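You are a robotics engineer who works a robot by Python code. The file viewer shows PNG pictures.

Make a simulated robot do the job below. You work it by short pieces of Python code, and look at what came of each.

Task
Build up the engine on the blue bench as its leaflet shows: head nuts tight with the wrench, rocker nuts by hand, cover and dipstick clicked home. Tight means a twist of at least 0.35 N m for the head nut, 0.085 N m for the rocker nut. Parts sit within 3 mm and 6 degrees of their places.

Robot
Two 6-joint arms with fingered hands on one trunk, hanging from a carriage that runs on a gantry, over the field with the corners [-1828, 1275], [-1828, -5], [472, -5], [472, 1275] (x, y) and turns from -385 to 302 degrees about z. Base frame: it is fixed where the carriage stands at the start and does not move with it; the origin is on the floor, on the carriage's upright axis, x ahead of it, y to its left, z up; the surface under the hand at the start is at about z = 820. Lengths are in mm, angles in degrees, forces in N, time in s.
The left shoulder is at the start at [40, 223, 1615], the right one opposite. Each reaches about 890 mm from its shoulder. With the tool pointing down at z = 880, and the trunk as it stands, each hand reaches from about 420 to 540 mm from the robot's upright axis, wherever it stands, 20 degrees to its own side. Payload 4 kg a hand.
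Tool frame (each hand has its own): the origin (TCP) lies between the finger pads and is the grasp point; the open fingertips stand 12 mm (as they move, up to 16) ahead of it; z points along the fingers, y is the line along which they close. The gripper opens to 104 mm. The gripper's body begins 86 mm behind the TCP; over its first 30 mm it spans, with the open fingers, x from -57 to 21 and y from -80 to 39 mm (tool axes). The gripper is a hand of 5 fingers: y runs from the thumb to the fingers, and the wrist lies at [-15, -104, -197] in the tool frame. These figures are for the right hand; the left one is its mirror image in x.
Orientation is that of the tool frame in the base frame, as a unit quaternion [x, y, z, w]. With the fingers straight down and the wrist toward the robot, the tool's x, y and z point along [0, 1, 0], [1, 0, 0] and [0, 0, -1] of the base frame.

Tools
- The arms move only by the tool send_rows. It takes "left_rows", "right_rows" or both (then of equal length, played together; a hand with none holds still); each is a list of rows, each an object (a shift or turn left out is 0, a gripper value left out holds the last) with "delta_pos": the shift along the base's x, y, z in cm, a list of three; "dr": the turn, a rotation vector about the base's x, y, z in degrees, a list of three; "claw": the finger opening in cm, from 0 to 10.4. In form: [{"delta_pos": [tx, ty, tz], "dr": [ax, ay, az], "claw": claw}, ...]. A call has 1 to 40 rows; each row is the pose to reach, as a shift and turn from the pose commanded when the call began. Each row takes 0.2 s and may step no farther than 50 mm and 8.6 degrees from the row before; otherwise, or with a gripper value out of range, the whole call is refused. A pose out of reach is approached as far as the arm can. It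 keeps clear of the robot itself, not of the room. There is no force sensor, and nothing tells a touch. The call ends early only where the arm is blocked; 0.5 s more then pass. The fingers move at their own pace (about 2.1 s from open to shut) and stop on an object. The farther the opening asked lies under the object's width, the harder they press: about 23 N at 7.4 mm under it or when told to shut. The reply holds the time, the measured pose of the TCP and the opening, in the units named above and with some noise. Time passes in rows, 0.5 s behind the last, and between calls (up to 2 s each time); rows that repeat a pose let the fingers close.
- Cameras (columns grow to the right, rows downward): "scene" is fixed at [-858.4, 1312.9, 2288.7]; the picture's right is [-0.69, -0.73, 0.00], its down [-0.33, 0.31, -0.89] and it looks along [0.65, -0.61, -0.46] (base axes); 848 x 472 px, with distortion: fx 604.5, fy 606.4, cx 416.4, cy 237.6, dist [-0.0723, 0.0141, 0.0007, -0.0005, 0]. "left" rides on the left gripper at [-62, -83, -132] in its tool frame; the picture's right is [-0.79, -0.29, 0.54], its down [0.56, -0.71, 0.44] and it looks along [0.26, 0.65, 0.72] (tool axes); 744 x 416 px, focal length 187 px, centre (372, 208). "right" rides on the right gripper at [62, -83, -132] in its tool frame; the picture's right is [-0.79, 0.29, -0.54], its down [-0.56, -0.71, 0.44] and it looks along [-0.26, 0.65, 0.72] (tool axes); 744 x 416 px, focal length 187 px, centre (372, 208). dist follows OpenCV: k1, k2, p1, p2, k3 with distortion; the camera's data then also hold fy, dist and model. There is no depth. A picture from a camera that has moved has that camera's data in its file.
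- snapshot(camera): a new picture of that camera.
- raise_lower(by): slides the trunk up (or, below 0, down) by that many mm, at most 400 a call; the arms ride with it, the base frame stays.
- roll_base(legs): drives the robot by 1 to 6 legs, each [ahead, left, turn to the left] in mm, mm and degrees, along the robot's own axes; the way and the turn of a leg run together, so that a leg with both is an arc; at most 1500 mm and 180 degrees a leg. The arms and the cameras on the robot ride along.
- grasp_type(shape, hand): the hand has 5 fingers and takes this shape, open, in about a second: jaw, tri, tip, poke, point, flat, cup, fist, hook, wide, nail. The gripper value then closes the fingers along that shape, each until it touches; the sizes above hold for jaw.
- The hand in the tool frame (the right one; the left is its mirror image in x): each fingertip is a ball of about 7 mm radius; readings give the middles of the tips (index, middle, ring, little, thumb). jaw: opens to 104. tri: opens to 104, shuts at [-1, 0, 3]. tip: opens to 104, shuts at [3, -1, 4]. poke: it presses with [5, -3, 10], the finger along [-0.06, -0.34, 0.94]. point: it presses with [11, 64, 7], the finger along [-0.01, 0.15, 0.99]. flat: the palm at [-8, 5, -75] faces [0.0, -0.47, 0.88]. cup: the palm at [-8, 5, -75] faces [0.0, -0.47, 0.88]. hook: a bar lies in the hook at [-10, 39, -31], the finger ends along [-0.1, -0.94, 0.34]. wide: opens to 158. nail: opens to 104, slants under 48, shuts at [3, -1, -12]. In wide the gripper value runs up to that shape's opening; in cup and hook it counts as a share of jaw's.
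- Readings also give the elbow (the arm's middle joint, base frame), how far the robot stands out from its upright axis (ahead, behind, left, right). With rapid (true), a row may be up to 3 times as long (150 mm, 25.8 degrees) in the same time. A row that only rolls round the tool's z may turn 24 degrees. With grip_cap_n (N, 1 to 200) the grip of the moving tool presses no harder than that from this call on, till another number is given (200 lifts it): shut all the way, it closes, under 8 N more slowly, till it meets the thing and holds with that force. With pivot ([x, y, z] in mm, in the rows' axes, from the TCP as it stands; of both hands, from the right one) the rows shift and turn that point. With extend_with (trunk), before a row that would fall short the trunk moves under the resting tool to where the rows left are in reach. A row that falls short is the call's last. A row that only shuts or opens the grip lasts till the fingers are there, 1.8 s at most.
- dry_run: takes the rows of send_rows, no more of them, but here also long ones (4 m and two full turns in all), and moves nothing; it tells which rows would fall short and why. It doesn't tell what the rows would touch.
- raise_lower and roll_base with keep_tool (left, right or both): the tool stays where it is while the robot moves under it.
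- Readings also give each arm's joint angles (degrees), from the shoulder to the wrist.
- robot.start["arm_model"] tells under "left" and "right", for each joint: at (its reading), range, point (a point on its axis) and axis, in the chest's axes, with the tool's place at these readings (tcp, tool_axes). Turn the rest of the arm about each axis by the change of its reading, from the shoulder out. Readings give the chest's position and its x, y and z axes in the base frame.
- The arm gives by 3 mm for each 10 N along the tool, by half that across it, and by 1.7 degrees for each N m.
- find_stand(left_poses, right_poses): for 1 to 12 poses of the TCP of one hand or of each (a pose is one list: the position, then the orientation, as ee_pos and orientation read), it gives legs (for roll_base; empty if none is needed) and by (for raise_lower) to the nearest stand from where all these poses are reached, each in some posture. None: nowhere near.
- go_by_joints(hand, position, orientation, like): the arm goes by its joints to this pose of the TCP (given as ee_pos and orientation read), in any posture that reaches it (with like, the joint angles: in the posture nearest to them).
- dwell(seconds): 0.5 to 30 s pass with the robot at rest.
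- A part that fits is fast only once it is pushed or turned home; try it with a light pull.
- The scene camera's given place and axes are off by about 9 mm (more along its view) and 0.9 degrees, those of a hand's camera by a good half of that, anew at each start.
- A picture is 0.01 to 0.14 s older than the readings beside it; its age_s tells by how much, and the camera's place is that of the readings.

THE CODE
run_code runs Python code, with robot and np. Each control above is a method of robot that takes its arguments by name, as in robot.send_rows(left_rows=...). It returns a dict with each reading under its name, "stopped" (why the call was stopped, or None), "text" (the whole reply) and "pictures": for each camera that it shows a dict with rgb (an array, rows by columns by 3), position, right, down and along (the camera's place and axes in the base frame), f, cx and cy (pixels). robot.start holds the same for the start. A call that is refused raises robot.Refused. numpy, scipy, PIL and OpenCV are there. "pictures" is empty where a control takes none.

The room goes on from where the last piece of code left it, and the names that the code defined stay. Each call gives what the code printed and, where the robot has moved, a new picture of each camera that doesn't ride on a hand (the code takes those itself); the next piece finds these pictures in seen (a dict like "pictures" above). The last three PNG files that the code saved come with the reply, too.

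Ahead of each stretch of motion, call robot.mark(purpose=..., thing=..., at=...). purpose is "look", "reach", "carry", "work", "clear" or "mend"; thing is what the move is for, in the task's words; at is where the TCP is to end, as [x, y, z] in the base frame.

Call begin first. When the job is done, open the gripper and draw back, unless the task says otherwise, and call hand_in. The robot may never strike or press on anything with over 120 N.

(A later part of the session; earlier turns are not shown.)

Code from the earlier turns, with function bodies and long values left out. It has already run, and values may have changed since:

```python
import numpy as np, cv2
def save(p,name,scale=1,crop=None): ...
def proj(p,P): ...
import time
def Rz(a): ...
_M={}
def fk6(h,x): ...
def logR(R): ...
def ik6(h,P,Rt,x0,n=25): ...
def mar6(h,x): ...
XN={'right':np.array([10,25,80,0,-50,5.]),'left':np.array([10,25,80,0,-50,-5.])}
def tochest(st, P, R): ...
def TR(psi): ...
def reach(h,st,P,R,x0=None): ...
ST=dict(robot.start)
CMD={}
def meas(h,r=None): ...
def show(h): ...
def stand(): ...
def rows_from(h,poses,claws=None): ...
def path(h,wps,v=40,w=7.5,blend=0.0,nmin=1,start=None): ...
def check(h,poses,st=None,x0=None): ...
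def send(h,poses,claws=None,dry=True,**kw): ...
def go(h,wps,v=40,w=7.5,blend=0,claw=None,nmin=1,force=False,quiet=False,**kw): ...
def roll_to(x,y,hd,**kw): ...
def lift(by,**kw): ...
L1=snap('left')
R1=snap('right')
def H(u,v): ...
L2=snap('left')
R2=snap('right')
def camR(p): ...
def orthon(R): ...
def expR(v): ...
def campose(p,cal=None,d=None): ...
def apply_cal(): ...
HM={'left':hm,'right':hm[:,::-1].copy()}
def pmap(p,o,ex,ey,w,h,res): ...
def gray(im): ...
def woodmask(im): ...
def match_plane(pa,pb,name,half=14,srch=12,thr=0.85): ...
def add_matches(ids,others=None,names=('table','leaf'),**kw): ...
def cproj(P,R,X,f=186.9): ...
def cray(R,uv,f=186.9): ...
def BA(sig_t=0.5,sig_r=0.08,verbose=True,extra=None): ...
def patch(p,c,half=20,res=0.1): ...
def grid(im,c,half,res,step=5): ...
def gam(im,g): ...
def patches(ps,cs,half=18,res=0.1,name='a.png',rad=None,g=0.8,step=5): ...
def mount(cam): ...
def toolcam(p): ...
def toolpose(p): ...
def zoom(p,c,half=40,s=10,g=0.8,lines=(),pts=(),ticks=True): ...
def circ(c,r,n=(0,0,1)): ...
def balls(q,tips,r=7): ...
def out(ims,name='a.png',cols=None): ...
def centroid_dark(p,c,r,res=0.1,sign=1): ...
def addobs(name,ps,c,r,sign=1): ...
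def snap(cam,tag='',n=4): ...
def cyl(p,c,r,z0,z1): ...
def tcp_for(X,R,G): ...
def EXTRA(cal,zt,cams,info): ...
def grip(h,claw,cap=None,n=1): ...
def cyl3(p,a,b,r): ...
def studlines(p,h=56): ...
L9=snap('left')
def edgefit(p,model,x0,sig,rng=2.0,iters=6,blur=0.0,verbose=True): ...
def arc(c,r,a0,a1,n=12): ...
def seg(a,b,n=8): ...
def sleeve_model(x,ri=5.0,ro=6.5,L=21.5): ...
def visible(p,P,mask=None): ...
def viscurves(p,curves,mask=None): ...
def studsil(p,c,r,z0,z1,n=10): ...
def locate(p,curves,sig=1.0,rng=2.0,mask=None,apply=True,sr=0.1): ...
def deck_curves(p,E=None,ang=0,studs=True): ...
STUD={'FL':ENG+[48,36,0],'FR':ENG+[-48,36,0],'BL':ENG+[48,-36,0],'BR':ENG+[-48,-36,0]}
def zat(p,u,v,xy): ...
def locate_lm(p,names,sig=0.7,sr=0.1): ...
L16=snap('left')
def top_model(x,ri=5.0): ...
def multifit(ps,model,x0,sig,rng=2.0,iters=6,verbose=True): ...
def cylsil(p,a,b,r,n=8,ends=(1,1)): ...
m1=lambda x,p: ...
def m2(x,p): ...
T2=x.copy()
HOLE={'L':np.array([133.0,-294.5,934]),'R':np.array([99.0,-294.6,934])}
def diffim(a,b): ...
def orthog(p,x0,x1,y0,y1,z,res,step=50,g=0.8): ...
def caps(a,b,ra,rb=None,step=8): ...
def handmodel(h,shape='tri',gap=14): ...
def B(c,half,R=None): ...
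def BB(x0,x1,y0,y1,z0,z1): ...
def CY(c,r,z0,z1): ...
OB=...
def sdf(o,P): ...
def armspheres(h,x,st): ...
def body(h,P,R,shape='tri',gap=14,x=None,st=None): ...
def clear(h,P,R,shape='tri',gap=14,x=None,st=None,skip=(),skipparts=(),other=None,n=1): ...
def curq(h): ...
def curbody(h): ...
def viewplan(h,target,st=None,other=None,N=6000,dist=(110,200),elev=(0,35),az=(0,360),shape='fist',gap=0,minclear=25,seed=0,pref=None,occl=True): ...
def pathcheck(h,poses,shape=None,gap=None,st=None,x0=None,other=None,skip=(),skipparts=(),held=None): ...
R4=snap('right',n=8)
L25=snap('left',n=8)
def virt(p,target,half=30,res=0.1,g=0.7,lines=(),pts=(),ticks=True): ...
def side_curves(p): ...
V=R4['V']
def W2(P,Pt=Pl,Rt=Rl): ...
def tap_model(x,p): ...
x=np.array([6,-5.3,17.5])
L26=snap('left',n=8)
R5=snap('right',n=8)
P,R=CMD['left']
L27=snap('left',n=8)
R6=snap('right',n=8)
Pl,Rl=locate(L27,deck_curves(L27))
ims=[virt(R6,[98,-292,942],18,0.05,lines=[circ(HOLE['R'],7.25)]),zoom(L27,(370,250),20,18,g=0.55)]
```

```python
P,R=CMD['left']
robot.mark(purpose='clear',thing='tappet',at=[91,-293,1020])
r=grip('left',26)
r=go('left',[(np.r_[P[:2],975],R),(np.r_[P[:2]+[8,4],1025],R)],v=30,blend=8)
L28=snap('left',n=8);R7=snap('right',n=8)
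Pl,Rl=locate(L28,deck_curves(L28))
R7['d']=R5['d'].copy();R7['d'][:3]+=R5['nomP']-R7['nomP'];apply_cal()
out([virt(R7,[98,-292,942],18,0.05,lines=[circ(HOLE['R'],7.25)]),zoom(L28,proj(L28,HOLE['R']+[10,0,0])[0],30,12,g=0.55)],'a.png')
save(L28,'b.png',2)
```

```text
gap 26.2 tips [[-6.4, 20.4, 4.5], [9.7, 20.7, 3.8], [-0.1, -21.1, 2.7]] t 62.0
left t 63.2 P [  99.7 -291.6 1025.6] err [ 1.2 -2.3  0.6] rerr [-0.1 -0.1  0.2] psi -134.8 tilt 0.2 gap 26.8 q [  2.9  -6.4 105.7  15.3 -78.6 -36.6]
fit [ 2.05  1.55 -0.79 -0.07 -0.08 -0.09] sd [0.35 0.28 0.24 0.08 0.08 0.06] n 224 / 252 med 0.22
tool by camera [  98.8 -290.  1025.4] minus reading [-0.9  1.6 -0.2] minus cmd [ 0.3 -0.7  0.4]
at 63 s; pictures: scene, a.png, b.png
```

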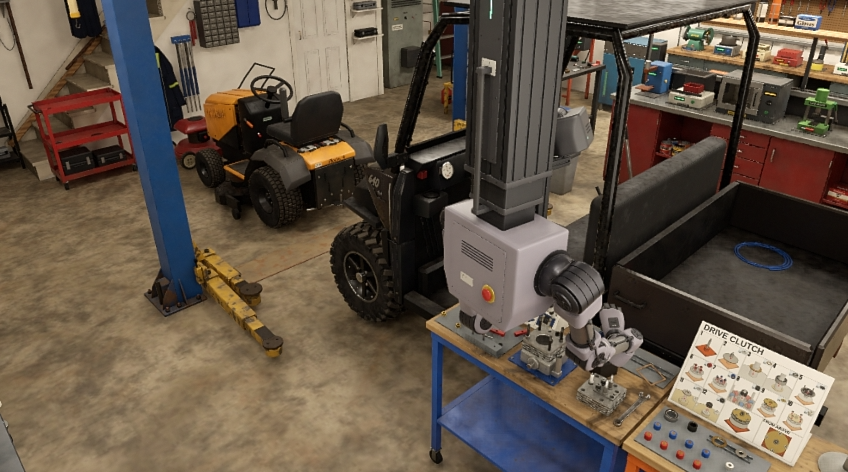

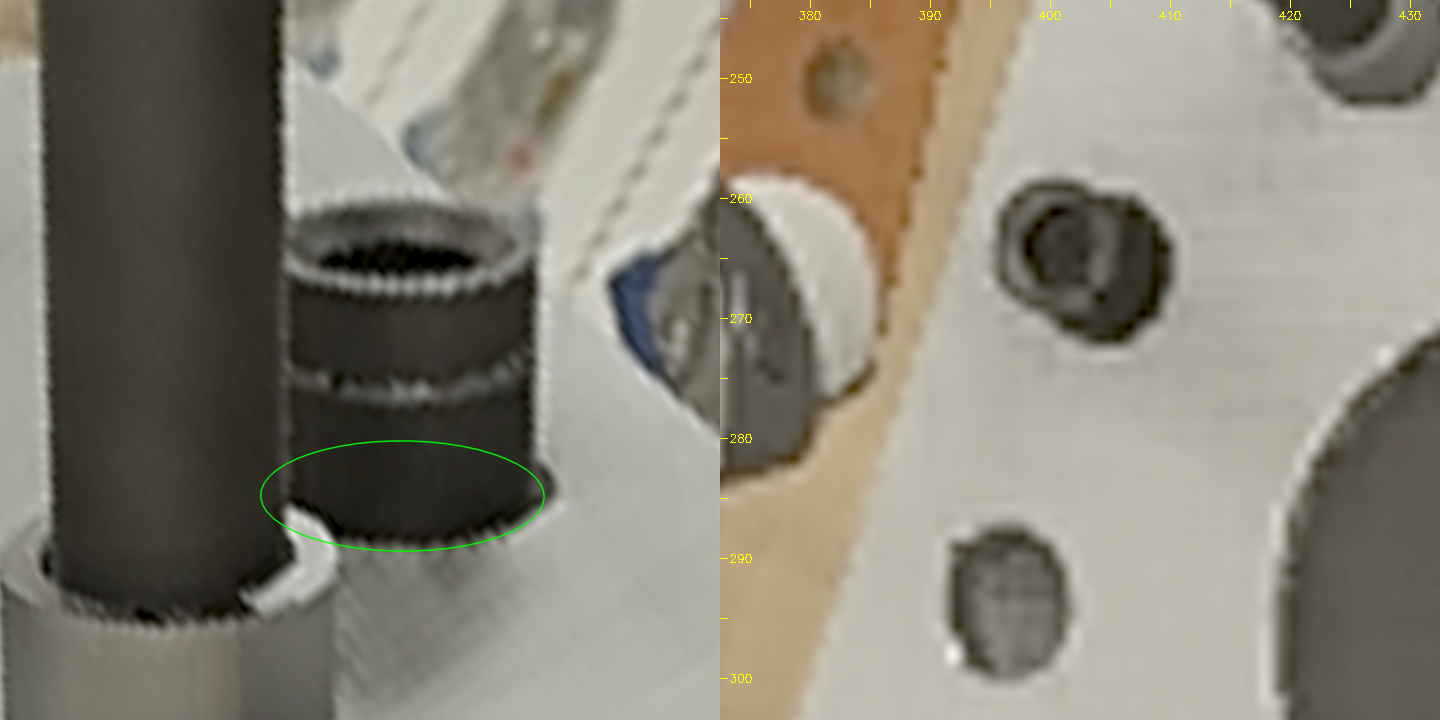

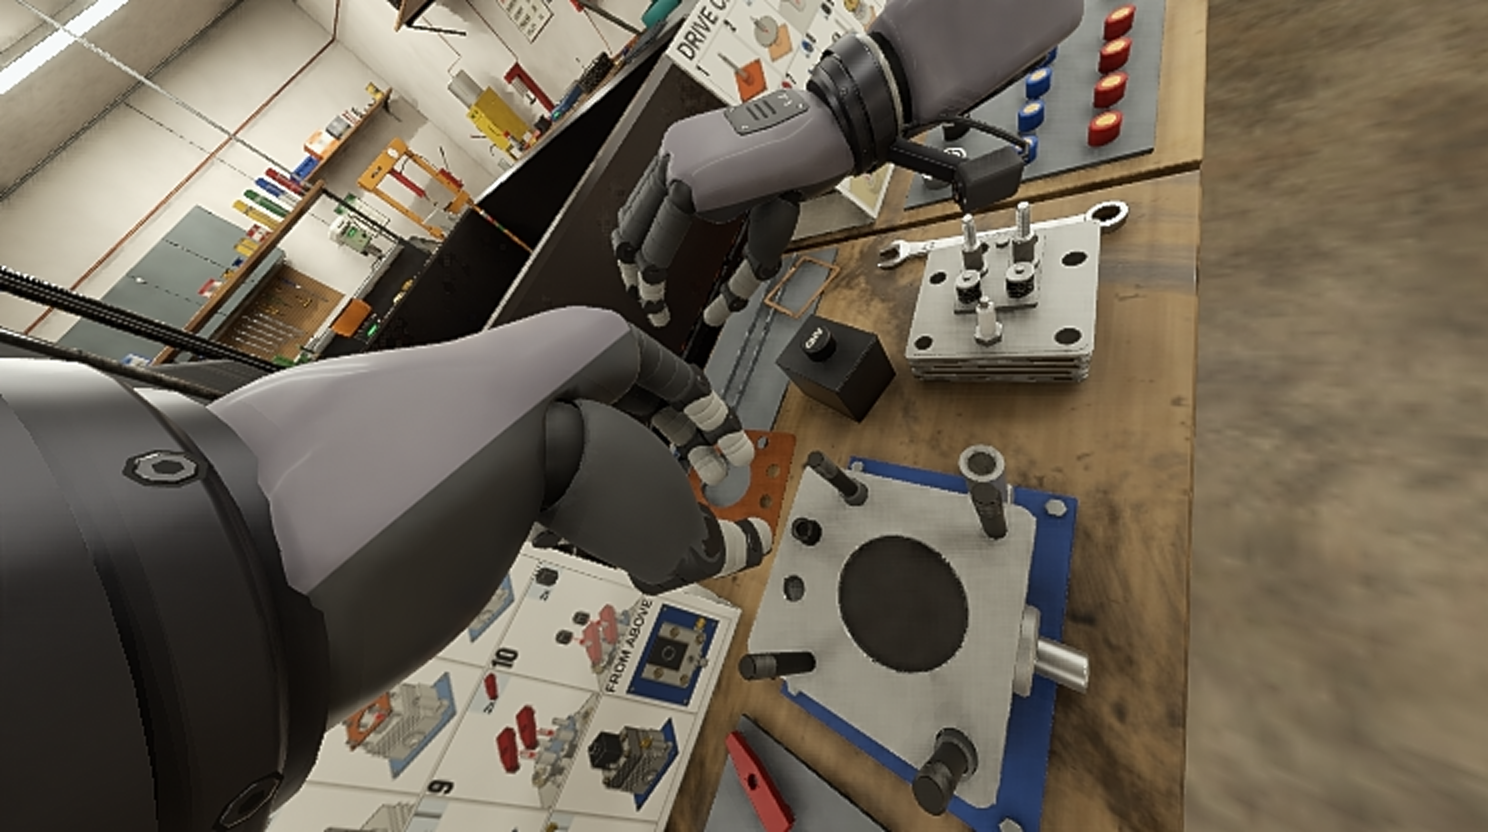

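```python
def drawspheres(p,W,scale=2,crop=None):
    im=cv2.resize(p['rgb'],None,fx=scale,fy=scale,interpolation=cv2.INTER_CUBIC);m=np.zeros(im.shape[:2],np.uint8)
    for s in W:
        if (s[:3]-p['position'])@p['along']<s[3]+8: continue
        d=np.linalg.norm(s[:3]-p['position']);uv=(proj(p,circ(s[:3],s[3]*d/np.sqrt(max(d*d-s[3]**2,1)),s[:3]-p['position']))+0.5)*scale
        cv2.fillPoly(m,[np.clip(uv,-5000,5000).astype(np.int32)],255)
    cs,_=cv2.findContours(m,cv2.RETR_LIST,cv2.CHAIN_APPROX_NONE);cv2.drawContours(im,cs,-1,(0,255,0),1)
    return im if crop is None else im[crop[1]*scale:crop[3]*scale,crop[0]*scale:crop[2]*scale]
out([drawspheres(L28,curbody('right'),4,(280,0,600,200))],'a.png')
out([drawspheres(R7,curbody('left'),3,(0,0,400,260))],'b.png')
S5=snap('scene');out([drawspheres(S5,np.vstack([curbody('left'),curbody('right')]),5,(440,220,700,420))],'c.png')
```

```text
at 63 s; pictures: a.png, b.png, c.png
```

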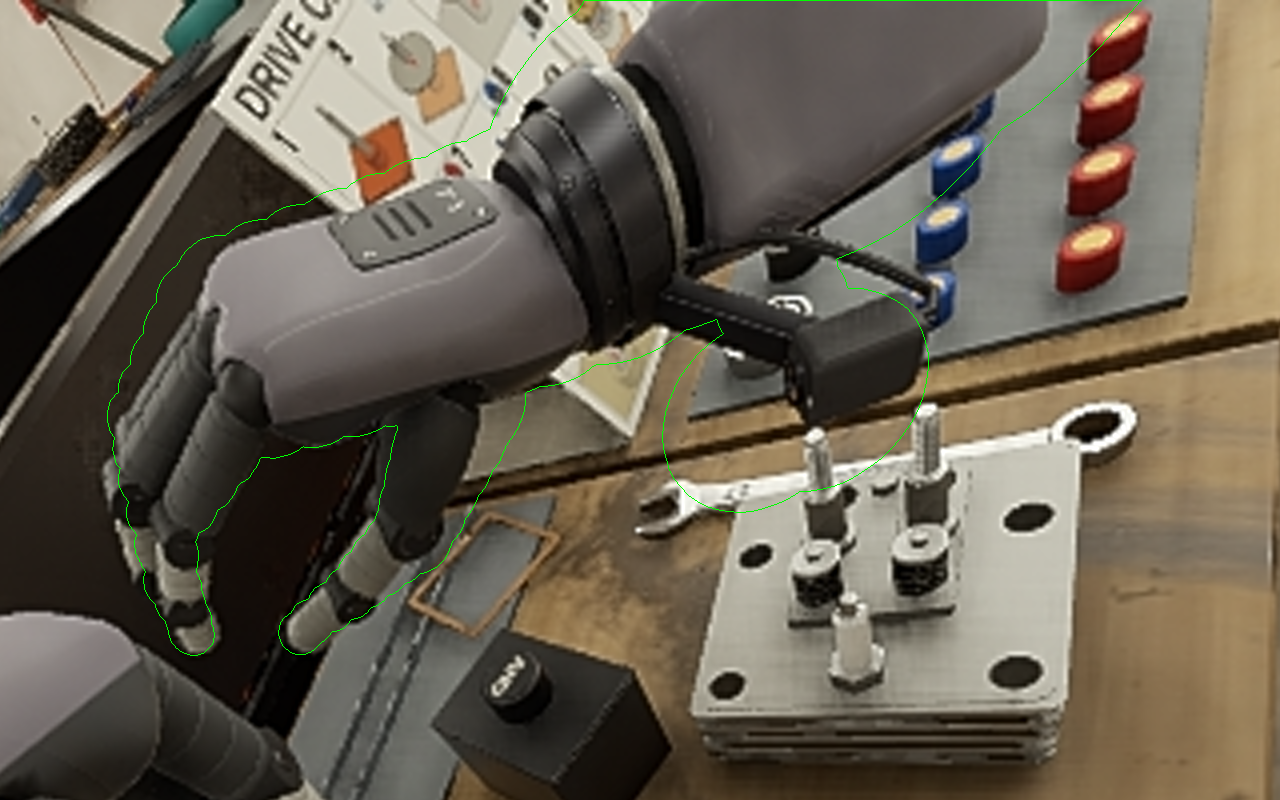

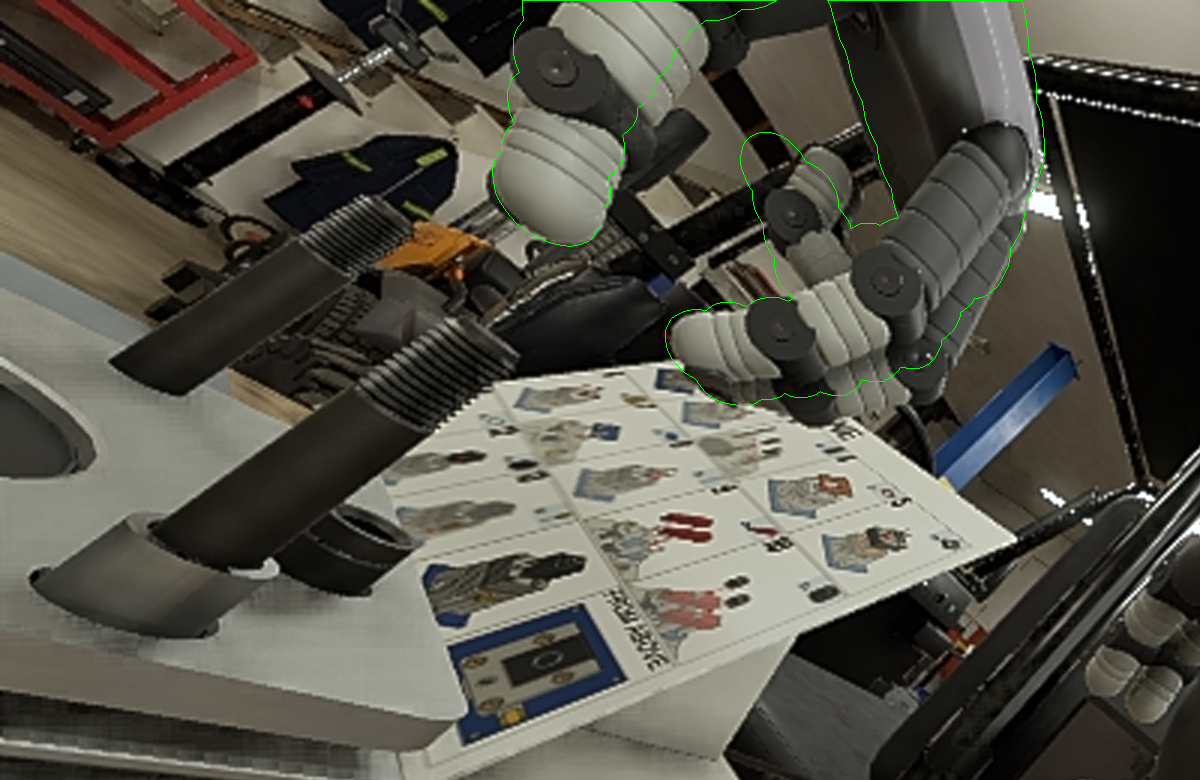

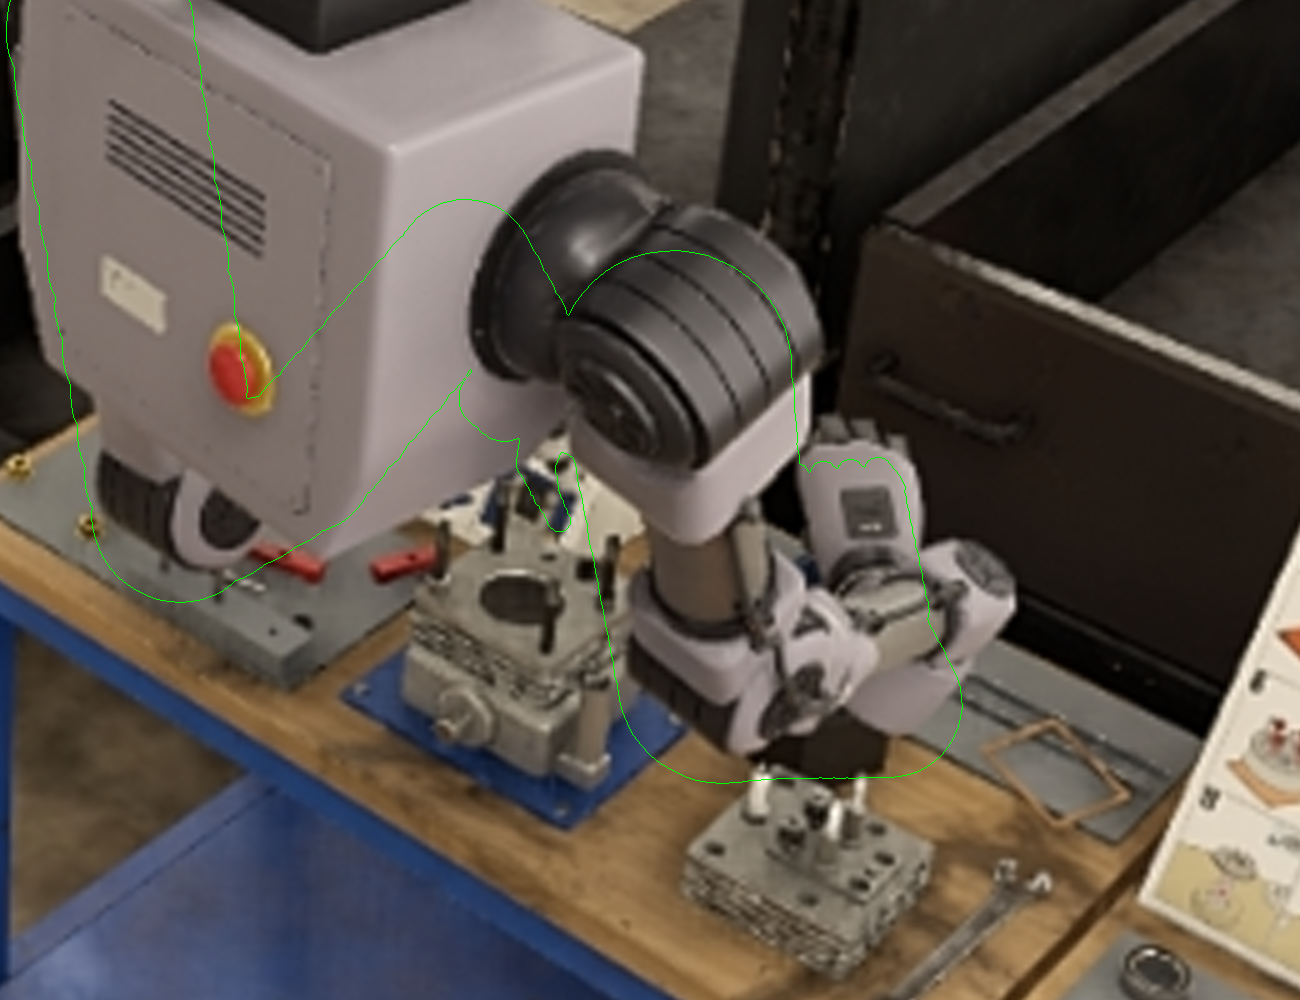

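```python
def armspheres(h,x,st):
    _,_,ps,ax=fk6(h,x);Rc=Rz(st[2]);ps=ps@Rc.T+[st[0],st[1],st[3]];ax=ax@Rc.T
    w=ps[3]+ax[3]*((ps[4]-ps[3])@ax[3]);s=w-ps[4];s/=np.linalg.norm(s)
    return np.vstack([caps(ps[2],ps[3],62,55,25),caps(ps[3],w,45,45,25),caps(ps[4],w+s*8,48,48,20),caps(ps[1],ps[2],65,62,30)])
_hm=handmodel
def handmodel(h,shape='tri',gap=14):
    S,lab=_hm(h,shape,gap);S=S.copy();m=lab=='camera';S[m&(S[:,3]>20),3]=16;return S,lab
def pinchframe(h='left',skew=13):
    s=np.radians(skew)*(1 if h=='left' else -1)
    u=np.array([-np.sin(s),np.cos(s),0]);w=np.array([0,0,1.]);return np.stack([np.cross(u,w),u,w],1)  # columns v,u,w in the tool frame
PF=pinchframe();GP=np.array([-3,-1,3.5])
a2=np.array([np.cos(np.radians(T2[2])),np.sin(np.radians(T2[2])),0]);C2=np.array([T2[0],T2[1],827.0])
def pick_pose(th,back=3.5,dz=1.5):
    t=np.radians(th);w=a2*np.sin(t)+np.array([0,0,-1.])*np.cos(t);v=a2*np.cos(t)+np.array([0,0,1.])*np.sin(t);u=np.cross(w,v)
    R=np.stack([v,u,w],1)@PF.T;return C2-a2*back+[0,0,dz]-R@GP,R
def place_pose(th,phi,hgt=10,hole=None):
    t=np.radians(th);e=np.array([np.cos(np.radians(phi)),np.sin(np.radians(phi)),0]);dn=np.array([0,0,-1.])
    w=dn*np.sin(t)-e*np.cos(t);v=dn*np.cos(t)+e*np.sin(t);u=np.cross(w,v)
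    R=np.stack([v,u,w],1)@PF.T;return (HOLE['L'] if hole is None else hole)+[0,0,hgt]-R@GP,R
OB['tapR']=CY(HOLE['R'],6.6,934,948)
for k in('FL','BR'): OB['slv'+k]=CY(STUD[k],6.6,934,946)
for th in (20,25,30,35,40,45):
    P,R=pick_pose(th);print(th,clear('left',P,R,'tip',26,n=4))
for th in (25,30,35,40):
    for phi in (-90,-60,-45,-30,45,75,90,105,120):
        P,R=place_pose(th,phi,10);print(th,phi,clear('left',P,R,'tip',22,skipparts=('indextip','thumbtip'),n=2))
```

```text
20 [(-0.5, 'table', 'thumbtip'), (7.9, 'block', 'little'), (15.0, 'plate', 'thumbtip'), (16.6, 'tray', 'index')]
25 [(-0.6, 'table', 'thumbtip'), (12.4, 'block', 'little'), (15.0, 'plate', 'thumbtip'), (16.4, 'tray', 'index')]
30 [(-0.7, 'table', 'thumbtip'), (8.1, 'leaf', 'palm'), (15.0, 'plate', 'thumbtip'), (16.1, 'tray', 'index')]
35 [(-2.1, 'leaf', 'palm'), (-0.9, 'table', 'thumbtip'), (14.9, 'plate', 'thumbtip'), (15.9, 'tray', 'index')]
40 [(-12.0, 'leaf', 'palm'), (-1.0, 'table', 'thumbtip'), (14.9, 'plate', 'thumbtip'), (15.6, 'tray', 'index')]
45 [(-18.6, 'leaf', 'palm'), (-1.1, 'table', 'thumbtip'), (14.6, 'backtray', 'camera'), (14.8, 'plate', 'thumbtip')]
25 -90 [(-12.4, 'leaf', 'wrist'), (-1.5, 'tapR', 'index')]
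25 -60 [(3.8, 'block', 'index'), (5.9, 'studBL', 'thumb')]
25 -45 [(-1.3, 'block', 'ring'), (-0.4, 'studBL', 'thumb')]
25 -30 [(-8.8, 'studBL', 'thumb'), (-8.3, 'block', 'ring')]
25 45 [(-17.8, 'block', 'little'), (-13.6, 'studFL', 'thumb')]
25 75 [(-22.8, 'block', 'little'), (-19.1, 'slvFL', 'palm')]
25 90 [(-22.8, 'block', 'little'), (-10.8, 'studBL', 'index')]
25 105 [(-22.8, 'block', 'little'), (-17.9, 'studFR', 'palm')]
25 120 [(-22.8, 'block', 'little'), (-17.3, 'studFR', 'palm')]
30 -90 [(-1.6, 'tapR', 'index'), (2.6, 'leaf', 'wrist')]
30 -60 [(4.3, 'block', 'index'), (5.3, 'studBL', 'thumb')]
30 -45 [(-1.2, 'studBL', 'thumb'), (1.7, 'block', 'ring')]
30 -30 [(-9.3, 'studBL', 'thumb'), (-6.4, 'block', 'ring')]
30 45 [(-15.6, 'block', 'little'), (-11.3, 'studBL', 'middle')]
30 75 [(-17.4, 'studFL', 'palm'), (-17.0, 'block', 'little')]
30 90 [(-17.0, 'block', 'little'), (-10.2, 'studBL', 'index')]
30 105 [(-19.9, 'studFR', 'palm'), (-17.0, 'block', 'little')]
30 120 [(-17.0, 'block', 'little'), (-16.9, 'studFR', 'palm')]
35 -90 [(-1.7, 'tapR', 'index'), (4.8, 'block', 'index')]
35 -60 [(4.6, 'studBL', 'thumb'), (4.8, 'block', 'index')]
35 -45 [(-2.3, 'studBL', 'thumb'), (4.6, 'block', 'ring')]
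35 -30 [(-9.8, 'studBL', 'thumb'), (-3.0, 'block', 'ring')]
35 45 [(-12.1, 'studBL', 'middle'), (-11.1, 'block', 'little')]
35 75 [(-18.2, 'studFL', 'palm'), (-11.1, 'block', 'little')]
35 90 [(-11.1, 'block', 'little'), (-9.5, 'studBL', 'index')]
35 105 [(-17.8, 'studFR', 'palm'), (-11.1, 'block', 'little')]
35 120 [(-16.0, 'studFR', 'palm'), (-12.9, 'studBR', 'thumb')]
40 -90 [(-1.8, 'tapR', 'index'), (5.3, 'block', 'index')]
40 -60 [(3.8, 'studBL', 'thumb'), (5.3, 'block', 'index')]
40 -45 [(-3.5, 'studBL', 'thumb'), (5.3, 'block', 'index')]
40 -30 [(-11.7, 'studBL', 'thumb'), (1.0, 'block', 'ring')]
40 45 [(-13.1, 'studBL', 'middle'), (-5.0, 'block', 'little')]
40 75 [(-19.2, 'studFL', 'palm'), (-5.2, 'slvFL', 'little')]
40 90 [(-8.6, 'studBL', 'index'), (-5.0, 'block', 'little')]
40 105 [(-21.7, 'studFR', 'palm'), (-7.9, 'studBL', 'index')]
40 120 [(-14.1, 'studFR', 'palm'), (-11.4, 'studBR', 'thumb')]
at 63 s; pictures: none, as the robot has not moved
```

```python
def reach_multi(h,st,P,R):
    best=(-999,None)
    for x0 in (XN[h],XN[h]+[0,0,0,0,0,100],XN[h]+[0,0,0,0,0,-100],np.array([10,25,80,90,60,0.]),np.array([10,25,80,-90,60,0.])):
        m,x=reach(h,st,P,R,x0)
        if m>best[0]: best=(m,x)
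        if m>10: break
    return best
Pp,Rp=pick_pose(28);Pq,Rq=place_pose(28,-65,10)
print(Pp,Pq,clear('left',Pq,Rq,'tip',22,skipparts=('indextip','thumbtip'),n=3))
res=[];t0=time.time();rng=np.random.default_rng(1)
for i in range(700):
    st=(rng.uniform(-400,450),rng.uniform(0,200),rng.uniform(-200,-40),rng.uniform(1380,1600))
    m1_,x1=reach('left',st,Pp,Rp,XN['left']+[0,0,0,0,0,100])
    if m1_<3: continue
    m2_,x2=reach('left',st,Pq,Rq,XN['left']+[0,0,0,0,-30,-60])
    res.append((min(m1_,m2_),m1_,m2_,st,x1,x2))
res.sort(key=lambda r:-r[0]);print(len(res),time.time()-t0)
for r in res[:10]: print(np.array(r[:3]),np.array(r[3]),r[4],r[5],clear('left',Pp,Rp,'tip',26,x=r[4],st=r[3],skip=('table',)),clear('left',Pq,Rq,'tip',22,x=r[5],st=r[3],skip=('block','studBL','tapR')))
```

```text
[ 208.6 -353.8  833.1] [ 134.7 -298.8  942.9] [(4.1, 'block', 'index'), (7.1, 'studBL', 'thumb'), (7.3, 'tapR', 'index')]
135 9.412272691726685
[17.5 20.8 17.5] [ -72.5   36.2 -146.3 1533.1] [-22.4  25.4  63.7  26.3 -94.2 136. ] [-44.9  45.5  61.6 146.5 -68.5 -64.8] (12.2, 'leaf', 'palm') (25.2, 'leaf', 'arm')
[17.5 17.5 20.4] [-133.5   17.9 -137.2 1507.3] [-24.   27.3  70.   21.6 -97.5 131.3] [-45.5  51.2  65.1 143.6 -71.7 -63.3] (12.2, 'leaf', 'palm') (26.9, 'leaf', 'arm')
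[16.1 16.1 16.8] [-187.3   20.1 -123.7 1520.7] [ -6.9  23.3  52.2   4.4 -92.8 116.9] [-23.2  48.1  53.6 120.7 -86.7 -56.9] (12.2, 'leaf', 'palm') (34.5, 'leaf', 'arm')
[16.  16.  16.6] [ 175.3   25.7 -166.3 1576.1] [ -9.1  17.2  52.   32.2 -94.7 150.7] [-41.6  33.7  73.9 147.4 -44.2 -57. ] (12.2, 'leaf', 'palm') (34.4, 'leaf', 'arm')
[15.5 15.5 24.2] [ -62.7   42.1 -132.1 1538.2] [ -3.3  17.5  51.    5.2 -97.1 125.6] [-29.4  44.4  68.3 123.7 -71.1 -47.9] (12.2, 'leaf', 'palm') (41.7, 'slvBR', 'indextip')
[14.  22.9 14. ] [-246.7    7.5 -131.1 1477.9] [-29.4  35.9  69.9  25.9 -92.1 124.9] [-40.   54.6  48.  140.  -88.8 -69.7] (12.2, 'leaf', 'palm') (19.6, 'leaf', 'arm')
[13.4 13.4 14.2] [-215.8   65.1 -110.6 1461.9] [ 10.6  20.4  46.8 -11.  -98.  103.9] [  -1.7   47.6   55.6  104.4 -100.8  -43.9] (12.2, 'leaf', 'palm') (41.7, 'slvBR', 'indextip')
[12.9 12.9 15.3] [ -48.4  137.4 -147.3 1513.5] [ -6.8  30.5  45.9  26.3 -94.7 126.9] [-33.6  50.8  50.7 144.9 -76.4 -58.1] (12.2, 'leaf', 'palm') (33.1, 'leaf', 'arm')
[12.8 12.8 20.7] [-141.7  114.  -120.2 1463.9] [  11.1   21.6   45.5   -4.3 -101.4  110.2] [-10.1  50.6  61.4 114.9 -90.1 -39.7] (12.2, 'leaf', 'palm') (41.7, 'slvBR', 'indextip')
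[12.6 12.6 17.4] [  52.2   36.5 -152.4 1531. ] [ -17.6   20.6   68.3   26.5 -102.4  144.9] [-47.3  44.1  79.1 146.6 -51.  -56.3] (12.2, 'leaf', 'palm') (35.3, 'leaf', 'arm')
at 63 s; pictures: none, as the robot has not moved
```

```python
def fromchest(st,p,r): Rc=Rz(st[2]);return Rc@p+np.array([st[0],st[1],st[3]]),Rc@r
def ride(h,st): return fromchest(st,*tochest(stand(),*CMD[h]))
def track(h,st,poses,x):
    wm=999;jump=0
    for P,R in poses:
        p,r=tochest(st,P,R);x2,e=ik6(h,p,r,x,30);jump=max(jump,np.abs(x2-x).max());x=x2
        wm=min(wm,min(mar6(h,x),x[2]-8) if e<0.5 else -e)
        if wm<-5: break
    return wm,jump,x
up=np.array([0,0,1.])
def seqA(start):
    a=path('left',[(Pp+[25,40,200],Rp),(Pp+[5,0,70],Rp),(Pp,Rp)],start=start,blend=20,w=7)
    b=path('left',[(Pp+[5,10,70],Rp),(Pp+[20,40,190],Rp),(Pq+[15,-25,80],Rq),(Pq+[4,-10,25],Rq),(Pq,Rq)],start=(Pp,Rp),blend=15,w=7)
    return a,b
res=[];t0=time.time()
for i in range(260):
    st=(rng.uniform(-220,100),rng.uniform(0,160),rng.uniform(-160,-105),rng.uniform(1450,1570))
    if reach('left',st,Pp,Rp,XN['left']+[0,0,0,0,0,100])[0]<8: continue
    a,b=seqA(ride('left',st));m,j,x=track('left',st,a+b,curq('left'))
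    res.append((m,j,st))
res.sort(key=lambda r:-r[0]);print(len(res),time.time()-t0)
for r in res[:10]: print(round(r[0],1),round(r[1]),np.array(r[2]),ride('left',r[2])[0])
```

```text
113 8.975215196609497
-5.1 7 [ -89.2   46.2 -124.1 1535.5] [-208.2 -441.6 1045.5]
-5.2 6 [ -91.7   12.7 -111.7 1485.5] [-103.2 -489.3  995.5]
-5.2 6 [ -99.7   31.7 -105.9 1503.7] [ -60.5 -468.9 1013.7]
-5.2 29 [-190.9  107.7 -147.9 1456.1] [-497.  -290.3  966.1]
-5.6 8 [  78.6   19.9 -159.4 1539.7] [-300.5 -309.2 1049.7]
-5.7 9 [ -18.5  152.9 -135.3 1489. ] [-230.1 -302.5  999. ]
-5.7 10 [-158.1   72.1 -144.4 1543.5] [-439.3 -343.9 1053.5]
-6.6 32 [-196.5  115.5 -153.9 1486.4] [-542.4 -248.5  996.4]
-7.8 31 [ -37.5   80.4 -159.8 1473.6] [-419.2 -245.7  983.6]
-8.0 24 [-135.5   30.8 -153.9 1483. ] [-481.6 -332.9  993. ]
at 63 s; pictures: none, as the robot has not moved
```

```python
def track_base(h,st0,st1,pose,x,n=8):
    wm=999
    for s in np.linspace(0,1,n+1)[1:]:
        st=tuple(np.array(st0)*(1-s)+np.array(st1)*s);m,_,x=track(h,st,[pose],x);wm=min(wm,m)
    return wm,x
a,b=seqA(CMD['left'])
res=[];t0=time.time()
for i in range(300):
    st=(rng.uniform(-220,100),rng.uniform(0,160),rng.uniform(-160,-105),rng.uniform(1450,1570))
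    if reach('left',st,Pp,Rp,XN['left']+[0,0,0,0,0,100])[0]<8: continue
    m0,x=track_base('left',stand(),st,CMD['left'],curq('left'))
    m1_,j1,x=track('left',st,a,x);m2_,j2,x=track('left',st,b,x)
    res.append((min(m0,m1_,m2_),m0,m1_,m2_,j1,j2,st))
res.sort(key=lambda r:-r[0]);print(len(res),time.time()-t0,len(a),len(b))
for r in res[:10]: print(np.array(r[:6]),np.array(r[6]))
```

```text
140 9.459758520126343 28 31
[ -8.4   6.9  -8.4  -6.    6.9 135.1] [  18.4    6.2 -117.3 1519.7]
[-9.4  2.3 -6.4 -9.4  7.4 50.3] [  85.8   12.7 -153.7 1535.2]
[-10.7   5.9  -8.6 -10.7   7.3  65.8] [  78.7  109.5 -151.2 1531.2]
[-11.   -1.  -11.   -7.9   7.8  61. ] [  -0.1   58.7 -142.5 1540. ]
[-12.5 -12.5  -8.6 -11.2   2.9  70.6] [  50.3   85.9 -156.6 1566.9]
[-15.8   5.4 -15.8  -9.6   6.   55.4] [ -73.5    5.2 -117.8 1505.1]
[-16.3   9.6 -16.2 -16.3   6.5  59.6] [  42.1   59.3 -129.6 1523.2]
[-18.9   0.3 -17.6 -18.9   7.1  71.2] [ -20.1  116.1 -138.  1526. ]
[-19.3   0.2 -19.3 -12.8   7.3  63.5] [ -48.3   57.2 -133.7 1539.2]
[-19.8   7.8 -14.2 -19.8   6.3  56.3] [  11.7   37.  -130.2 1520.1]
at 63 s; pictures: none, as the robot has not moved
```

```python
def fkw(h,x,st):
    p,r,_,_=fk6(h,x);return fromchest(st,p,orthon(r))
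for h in('left','right'):
    P,R=fkw(h,curq(h),stand());print(h,P-meas(h)[0],np.degrees(logR(R@meas(h)[1].T)))
def jline(xs,n=24):
    xs=np.array(xs,float)
    if len(xs)==2: return np.linspace(xs[0],xs[1],n)
    t=np.linspace(0,1,n)[:,None]
    from math import comb
    k=len(xs)-1;return sum(comb(k,i)*t**i*(1-t)**(k-i)*xs[i] for i in range(k+1))
def jeval(h,X,st,hmdl,other=None,skip=(),need=20,ends=(0,0)):
    worst=(999,);L=0;prev=None;n=len(X)
    for i,x in enumerate(X):
        P,R=fkw(h,x,st);c=clear(h,P,R,hmdl,x=x,st=st,other=other,skip=skip)
        req=min(need,ends[0]+need*i/3. if ends[0] else need,ends[1]+need*(n-1-i)/3. if ends[1] else need)
        if c[0]-req<worst[0]: worst=(c[0]-req,c,i)
        if prev is not None: L+=max(np.linalg.norm(P-prev[0])/40,np.degrees(np.linalg.norm(logR(R@prev[1].T)))/7.5)+0.3*np.linalg.norm(P-prev[0])/40
        prev=(P,R)
        if worst[0]<-15: return worst,1e9
    return worst,L
def jplan(h,x0,x1,st,hmdl,other=None,skip=(),need=20,N=120,seed=0,spread=22,nv=1):
    rng=np.random.default_rng(seed);rg=_M[h]['rg']
    e0=clear(h,*fkw(h,x0,st),hmdl,x=x0,st=st,other=other,skip=skip)[0];e1=clear(h,*fkw(h,x1,st),hmdl,x=x1,st=st,other=other,skip=skip)[0]
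    ends=(max(e0-2,0.01),max(e1-2,0.01));best=None
    base=np.linspace(x0,x1,nv+2)[1:-1];cur=base.copy()
    for i in range(N):
        via=cur if i==0 else np.clip(cur+rng.normal(size=cur.shape)*spread*rng.uniform(0.2,1),rg[:,0]-10,rg[:,1]+10)
        X=jline([x0,*via,x1])
        if min(min(mar6(h,x),x[2]-12) for x in X)<min(5,mar6(h,x0),mar6(h,x1)): continue
        w,L=jeval(h,X,st,hmdl,other,skip,need,ends)
        cost=min(L,500)+5*max(0,-w[0])+0.15*np.maximum(0,14-np.abs(X[:,4])).mean()*10
        if best is None or cost<best[0]: best=(cost,via,w,L);cur=via
    return dict(X=jline([x0,*best[1],x1],80),worst=best[2],L=best[3])
def ikw(h,st,P,R,x0):
    p,r=tochest(st,P,R);x,e=ik6(h,p,r,x0,60);assert e<0.5,('ik',e);return x
def jposes(h,X,st,start,end):
    """Cartesian waypoints of a joint path, with the model's end errors blended out"""
    ps=[fkw(h,x,st) for x in X];d0=start[0]-ps[0][0];d1=end[0]-ps[-1][0];r0=logR(start[1]@ps[0][1].T);r1=logR(end[1]@ps[-1][1].T);o=[]
    for s,(P,R) in zip(np.linspace(0,1,len(ps)),ps): o.append((P+(1-s)*d0+s*d1,expR(np.degrees((1-s)*r0+s*r1))@R))
    return o[1:]
hmT=handmodel('left','tip',26)
pre=(Pp+[3,4,45],Rp);preq=(Pq+[5,-10,30],Rq)
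for st in [(-62,42,-132,1538),(-100,90,-125,1500),(-20,60,-130,1530),(-48,137,-147,1513)]:
    try:
        m0,x0=track_base('left',stand(),st,CMD['left'],curq('left'))
        xp=ikw('left',st,*pre,XN['left']+[0,0,0,0,-30,100]);xq=ikw('left',st,*preq,np.array([-30,45,65,120,-70,-50.]))
        t0=time.time();A=jplan('left',x0,xp,st,hmT,N=80);Bq=jplan('left',xp,xq,st,hmT,N=80)
        print(st,round(m0),xp,xq,'\n  ',A['worst'],A['L'],Bq['worst'],Bq['L'],time.time()-t0)
    except AssertionError as e: print(st,e)
```

```text
left [ 0.   1.5 -0.7] [ 0.  -0.1 -0.2]
right [ 0.   1.2 -1.5] [-0.1 -0.  -0.1]
(-62, 42, -132, 1538) -15 [ -11.4   20.3   69.5    9.5 -107.8  127.8] [-34.2  50.   74.6 129.5 -68.1 -46.4] 
   (1.0, (21.0, 'block', 'little'), 22) 22.36976077867082 (0.0, (20.0, 'block', 'little'), 1) 29.340598429300492 9.240671157836914
(-100, 90, -125, 1500) -78 [  -1.4   22.6   64.5    3.5 -110.7  117.6] [-22.1  53.4  70.2 123.7 -79.3 -39.9] 
   (2.0, (15.4, 'block', 'little'), 23) 22.77023460341966 (-15.1, (4.9, 'block', 'thumb'), 3) 1000000000.0 5.271403789520264
(-20, 60, -130, 1530) 10 [  -3.5   16.1   65.8    2.9 -111.2  125.8] [-28.4  47.9  79.9 121.5 -67.3 -36.6] 
   (2.0, (15.4, 'block', 'little'), 23) 22.79976319713012 (-15.2, (4.8, 'block', 'thumbtip'), 2) 1000000000.0 4.367230653762817
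(-48, 137, -147, 1513) -360 [ -18.4   36.1   67.3   35.5 -103.6  134.7] [-40.3  56.3  57.2 152.2 -73.8 -57.8] 
   (-15.7, (4.3, 'leafback', 'ring'), 17) 1000000000.0 (-15.2, (4.8, 'leaf', 'camera'), 1) 1000000000.0 5.540163993835449
at 63 s; pictures: none, as the robot has not moved
```

```python
def track_base(h,st0,st1,pose,x,n=8):
    wm=999
    sts=[(st0[0],st0[1],st0[2],st1[3])]+[tuple(np.r_[np.array(st0[:3])*(1-s)+np.array(st1[:3])*s,st1[3]]) for s in np.linspace(0,1,n+1)[1:]]
    for st in sts:
        m,_,x=track(h,st,[pose],x);wm=min(wm,m)
    return wm,x
stA=(-55,45,-133,1545)
print(reach('left',stA,Pp,Rp,XN['left']+[0,0,0,0,-30,100]),reach('left',stA,Pq,Rq,np.array([-30,45,65,120,-70,-50.])))
for P_,ps in [((255,-290,1020),-45),((255,-300,1020),-70),((270,-310,1000),-30),((260,-330,1000),-60)]:
    Hh=(np.array(P_,float),TR(ps));pa=path('left',[Hh]);c=pathcheck('left',pa,'tip',30)
    m0,x0=track_base('left',stand(),stA,Hh,c['x'])
    a=path('left',[(Pp+[12,12,100],Rp),(Pp+[3,4,45],Rp),(Pp,Rp)],start=Hh,blend=10)
    print(P_,ps,c['margin'],c['clear'],round(m0),pathcheck('left',a,'tip',26,st=stA,x0=x0,skip=('table',)))
xq=ikw('left',stA,Pq,Rq,np.array([-30,45,65,120,-70,-50.]))
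Wl=body('left',Pq,Rq,'tip',14,xq,stA)[0]
VP=viewplan('right',HOLE['L']+[0,0,8],st=stA,other=Wl,az=(95,190),elev=(5,30),dist=(200,340),N=3000,shape='jaw',gap=30,minclear=35)
VP=sorted(VP,key=lambda v:-v['mag'])
for i,v in enumerate(VP[:10]): print(i,v['P'],'z',v['R'][:,2],'az %.0f el %.0f d %.0f m %.0f mag %.2f'%(v['az'],v['el'],v['d'],v['m'],v['mag']),v['c'],np.round(v['px']),v['x'])
```

```text
(np.float64(13.86232111478068), array([ -1.9,  17.2,  47.7,   5.4, -95.5, 126. ])) (np.float64(23.31143653982908), array([-28.4,  43.3,  66.6, 123.2, -71.2, -48.4]))
(255, -290, 1020) -45 16.0 (16.0, 'studBL', 'thumbtip', 5) -23 {'margin': -1.6, 'clear': (12.2, 'leaf', 'palm', 12), 'jump': 13, 'n': 13, 'x': array([ -1.9,  17.2,  47.7,   5.4, -95.5, 126. ])}
(255, -300, 1020) -70 17.0 (16.0, 'studBL', 'thumbtip', 3) -124 {'margin': -85.1, 'clear': (12.2, 'leaf', 'palm', 15), 'jump': 13, 'n': 16, 'x': array([ -1.9,  17.2,  47.7,   5.4, -95.5, 126. ])}
(270, -310, 1000) -30 15.7 (8.0, 'studBL', 'thumbtip', 6) 4 {'margin': 0.2, 'clear': (12.2, 'leaf', 'palm', 10), 'jump': 13, 'n': 11, 'x': array([ -1.9,  17.2,  47.7,   5.4, -95.5, 126. ])}
(260, -330, 1000) -60 16.9 (10.1, 'studBL', 'thumbtip', 4) -23 {'margin': 0.4, 'clear': (12.2, 'leaf', 'palm', 13), 'jump': 14, 'n': 14, 'x': array([ -1.9,  17.2,  47.7,   5.4, -95.5, 126. ])}
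at 63 s; pictures: none, as the robot has not moved
```

```python
add_matches([R4['id']],[p['id'] for p in (R1,R2,L1,L2,L9,L16)])
obs=dict(gA=[(R4,*H(368,620)),(L1,*H(420+241/2.5,694/2.5))],gB=[(R4,*H(478,596)),(L1,*H(420*2+139/2.5,651/2.5))])
out([virt(p,[70,-465,830],100,0.28) for p in (R4,R1,L1,L2)],'a.png',cols=2)
out([orthog(R4,-40,180,-600,-360,830,0.3,step=20),orthog(L1,-40,180,-600,-360,830,0.3,step=20)],'b.png')
```

```text
at 63 s; pictures: a.png, b.png
```

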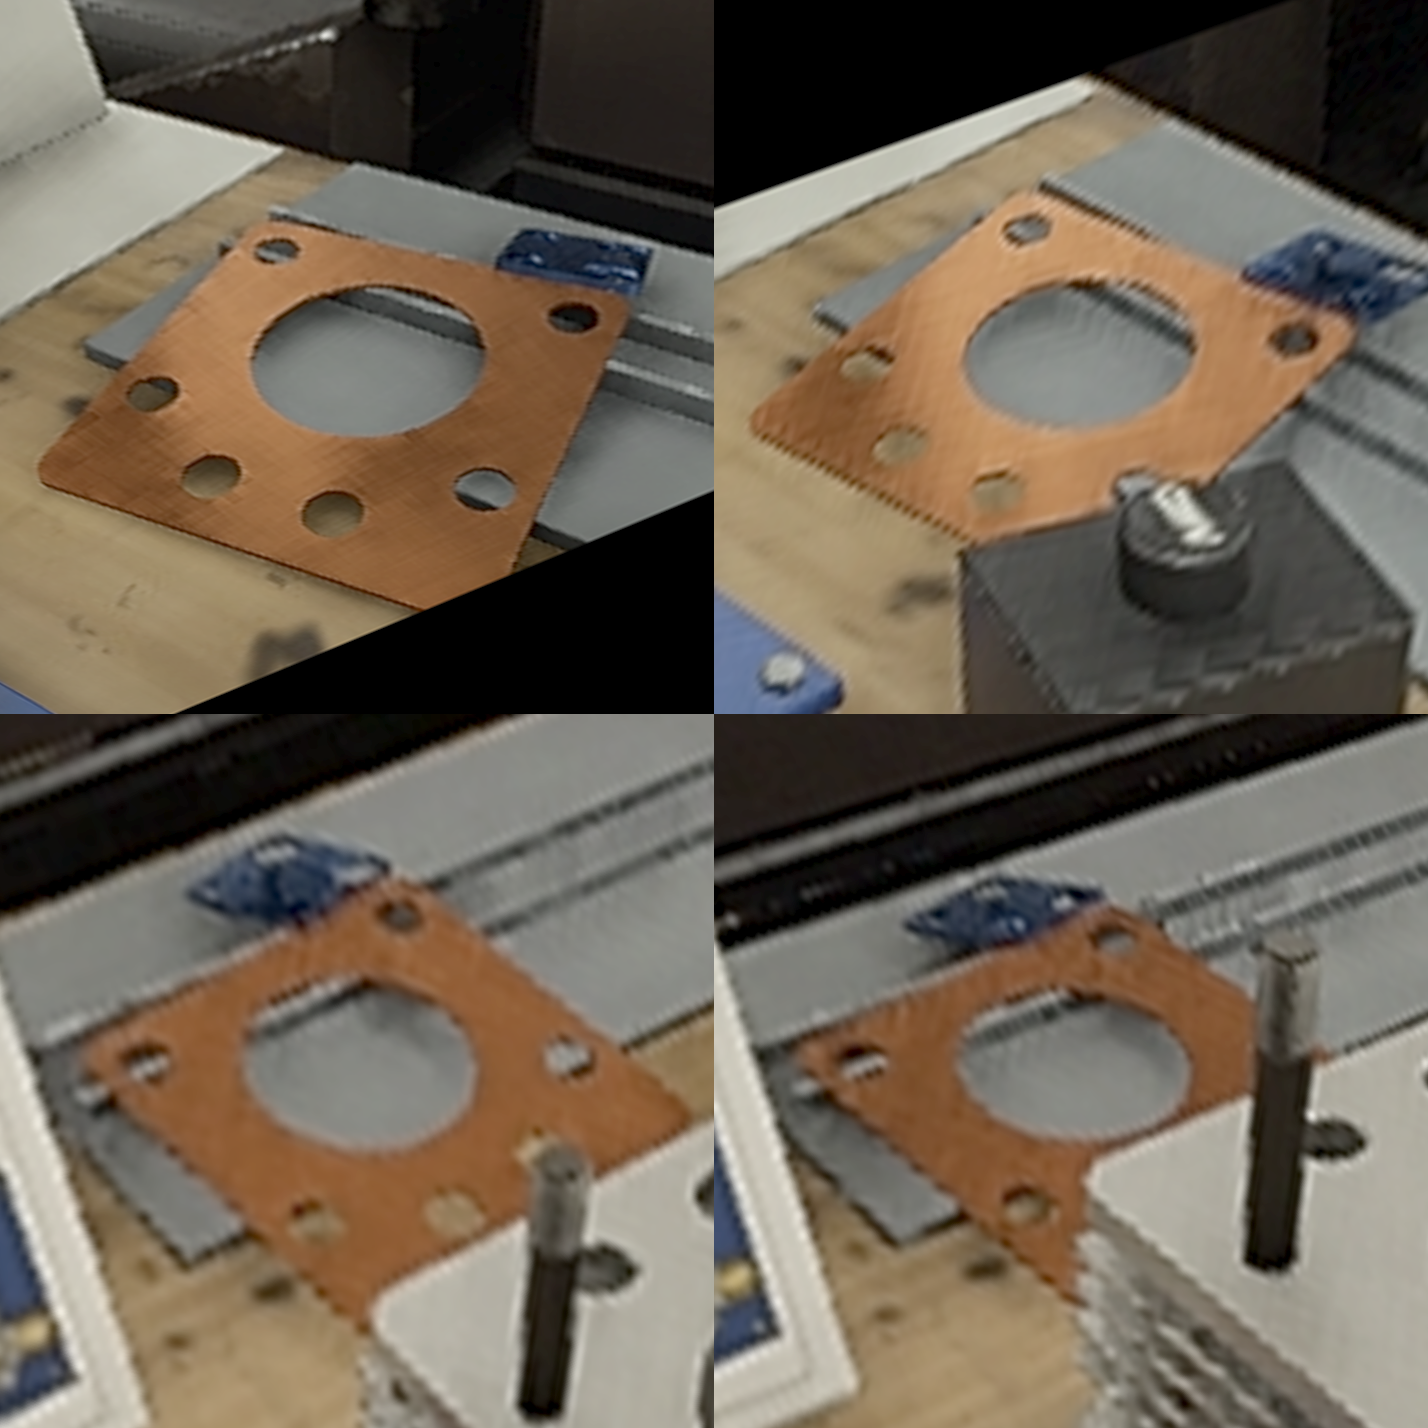

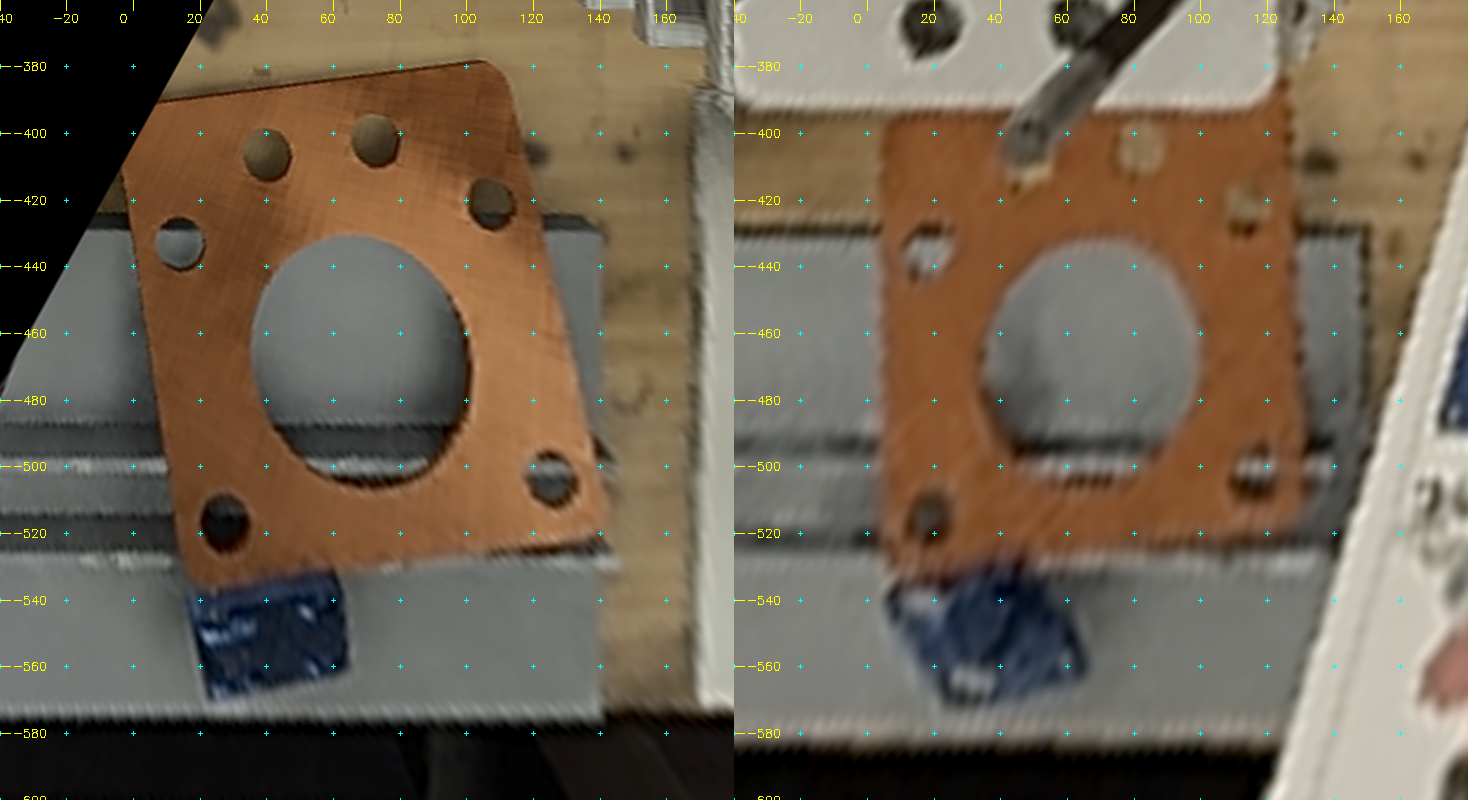

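```python
preq=(Pq+[5,-10,30],Rq);res=[];t0=time.time()
for i in range(500):
    st=(rng.uniform(-50,420),rng.uniform(0,120),rng.uniform(-135,-80),1545)
    m,x=reach('left',st,Pq,Rq,np.array([0,30,65,90,-70,-30.]))
    if m<5: continue
    m2,x2=reach('left',st,Pq+[15,-20,90],Rq,x)
    res.append((min(m,m2),st,x))
res.sort(key=lambda r:-r[0]);print(len(res),time.time()-t0)
for r in sorted([r for r in res if r[0]>8],key=lambda r:-r[1][2])[:12]: print(round(r[0]),np.array(r[1]),r[2],clear('left',Pq,Rq,'tip',22,x=r[2],st=r[1],skip=('block','studBL','tapR')))
```

```text
311 3.8838257789611816
8 [ 170.1   29.3  -88.7 1545. ] [ 21.9 -13.5  42.6  44.1 -88.6 -35.6] (41.7, 'slvBR', 'indextip')
9 [ 154.4   26.4  -88.9 1545. ] [ 20.  -12.   46.2  45.  -90.6 -35.1] (41.7, 'slvBR', 'indextip')
9 [ 131.7   54.3  -90.4 1545. ] [ 26.3  -8.1  37.2  49.  -89.1 -37.9] (41.7, 'slvBR', 'indextip')
8 [ 190.6   19.5  -91.9 1545. ] [ 17.  -13.7  50.3  44.4 -88.7 -32.5] (41.7, 'slvBR', 'indextip')
10 [ 138.7   51.9  -91.9 1545. ] [ 23.7  -7.8  41.9  49.6 -89.7 -36. ] (41.7, 'slvBR', 'indextip')
9 [ 125.8   40.7  -92.1 1545. ] [ 19.7  -6.7  48.5  50.1 -92.2 -34.6] (41.7, 'slvBR', 'indextip')
10 [ 163.4   18.3  -92.9 1545. ] [ 14.6 -10.4  55.1  47.  -91.3 -31.8] (41.7, 'slvBR', 'indextip')
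9 [  73.7   72.2  -94.3 1545. ] [ 25.9   0.5  38.9  56.  -92.4 -39.1] (41.7, 'slvBR', 'indextip')
8 [  67.1   11.9  -94.6 1545. ] [  9.8   1.1  63.5  57.3 -97.  -32. ] (41.7, 'slvBR', 'indextip')
11 [ 129.5   60.9  -94.6 1545. ] [ 22.7  -4.7  44.1  52.7 -90.2 -35.1] (41.7, 'slvBR', 'indextip')
9 [  96.7   47.2  -94.7 1545. ] [ 18.   -1.7  51.8  54.8 -93.7 -34. ] (41.7, 'slvBR', 'indextip')
8 [  41.7   15.1  -94.7 1545. ] [ 10.3   4.   62.4  59.8 -97.8 -33.1] (41.7, 'slvBR', 'indextip')
at 63 s; pictures: none, as the robot has not moved
```

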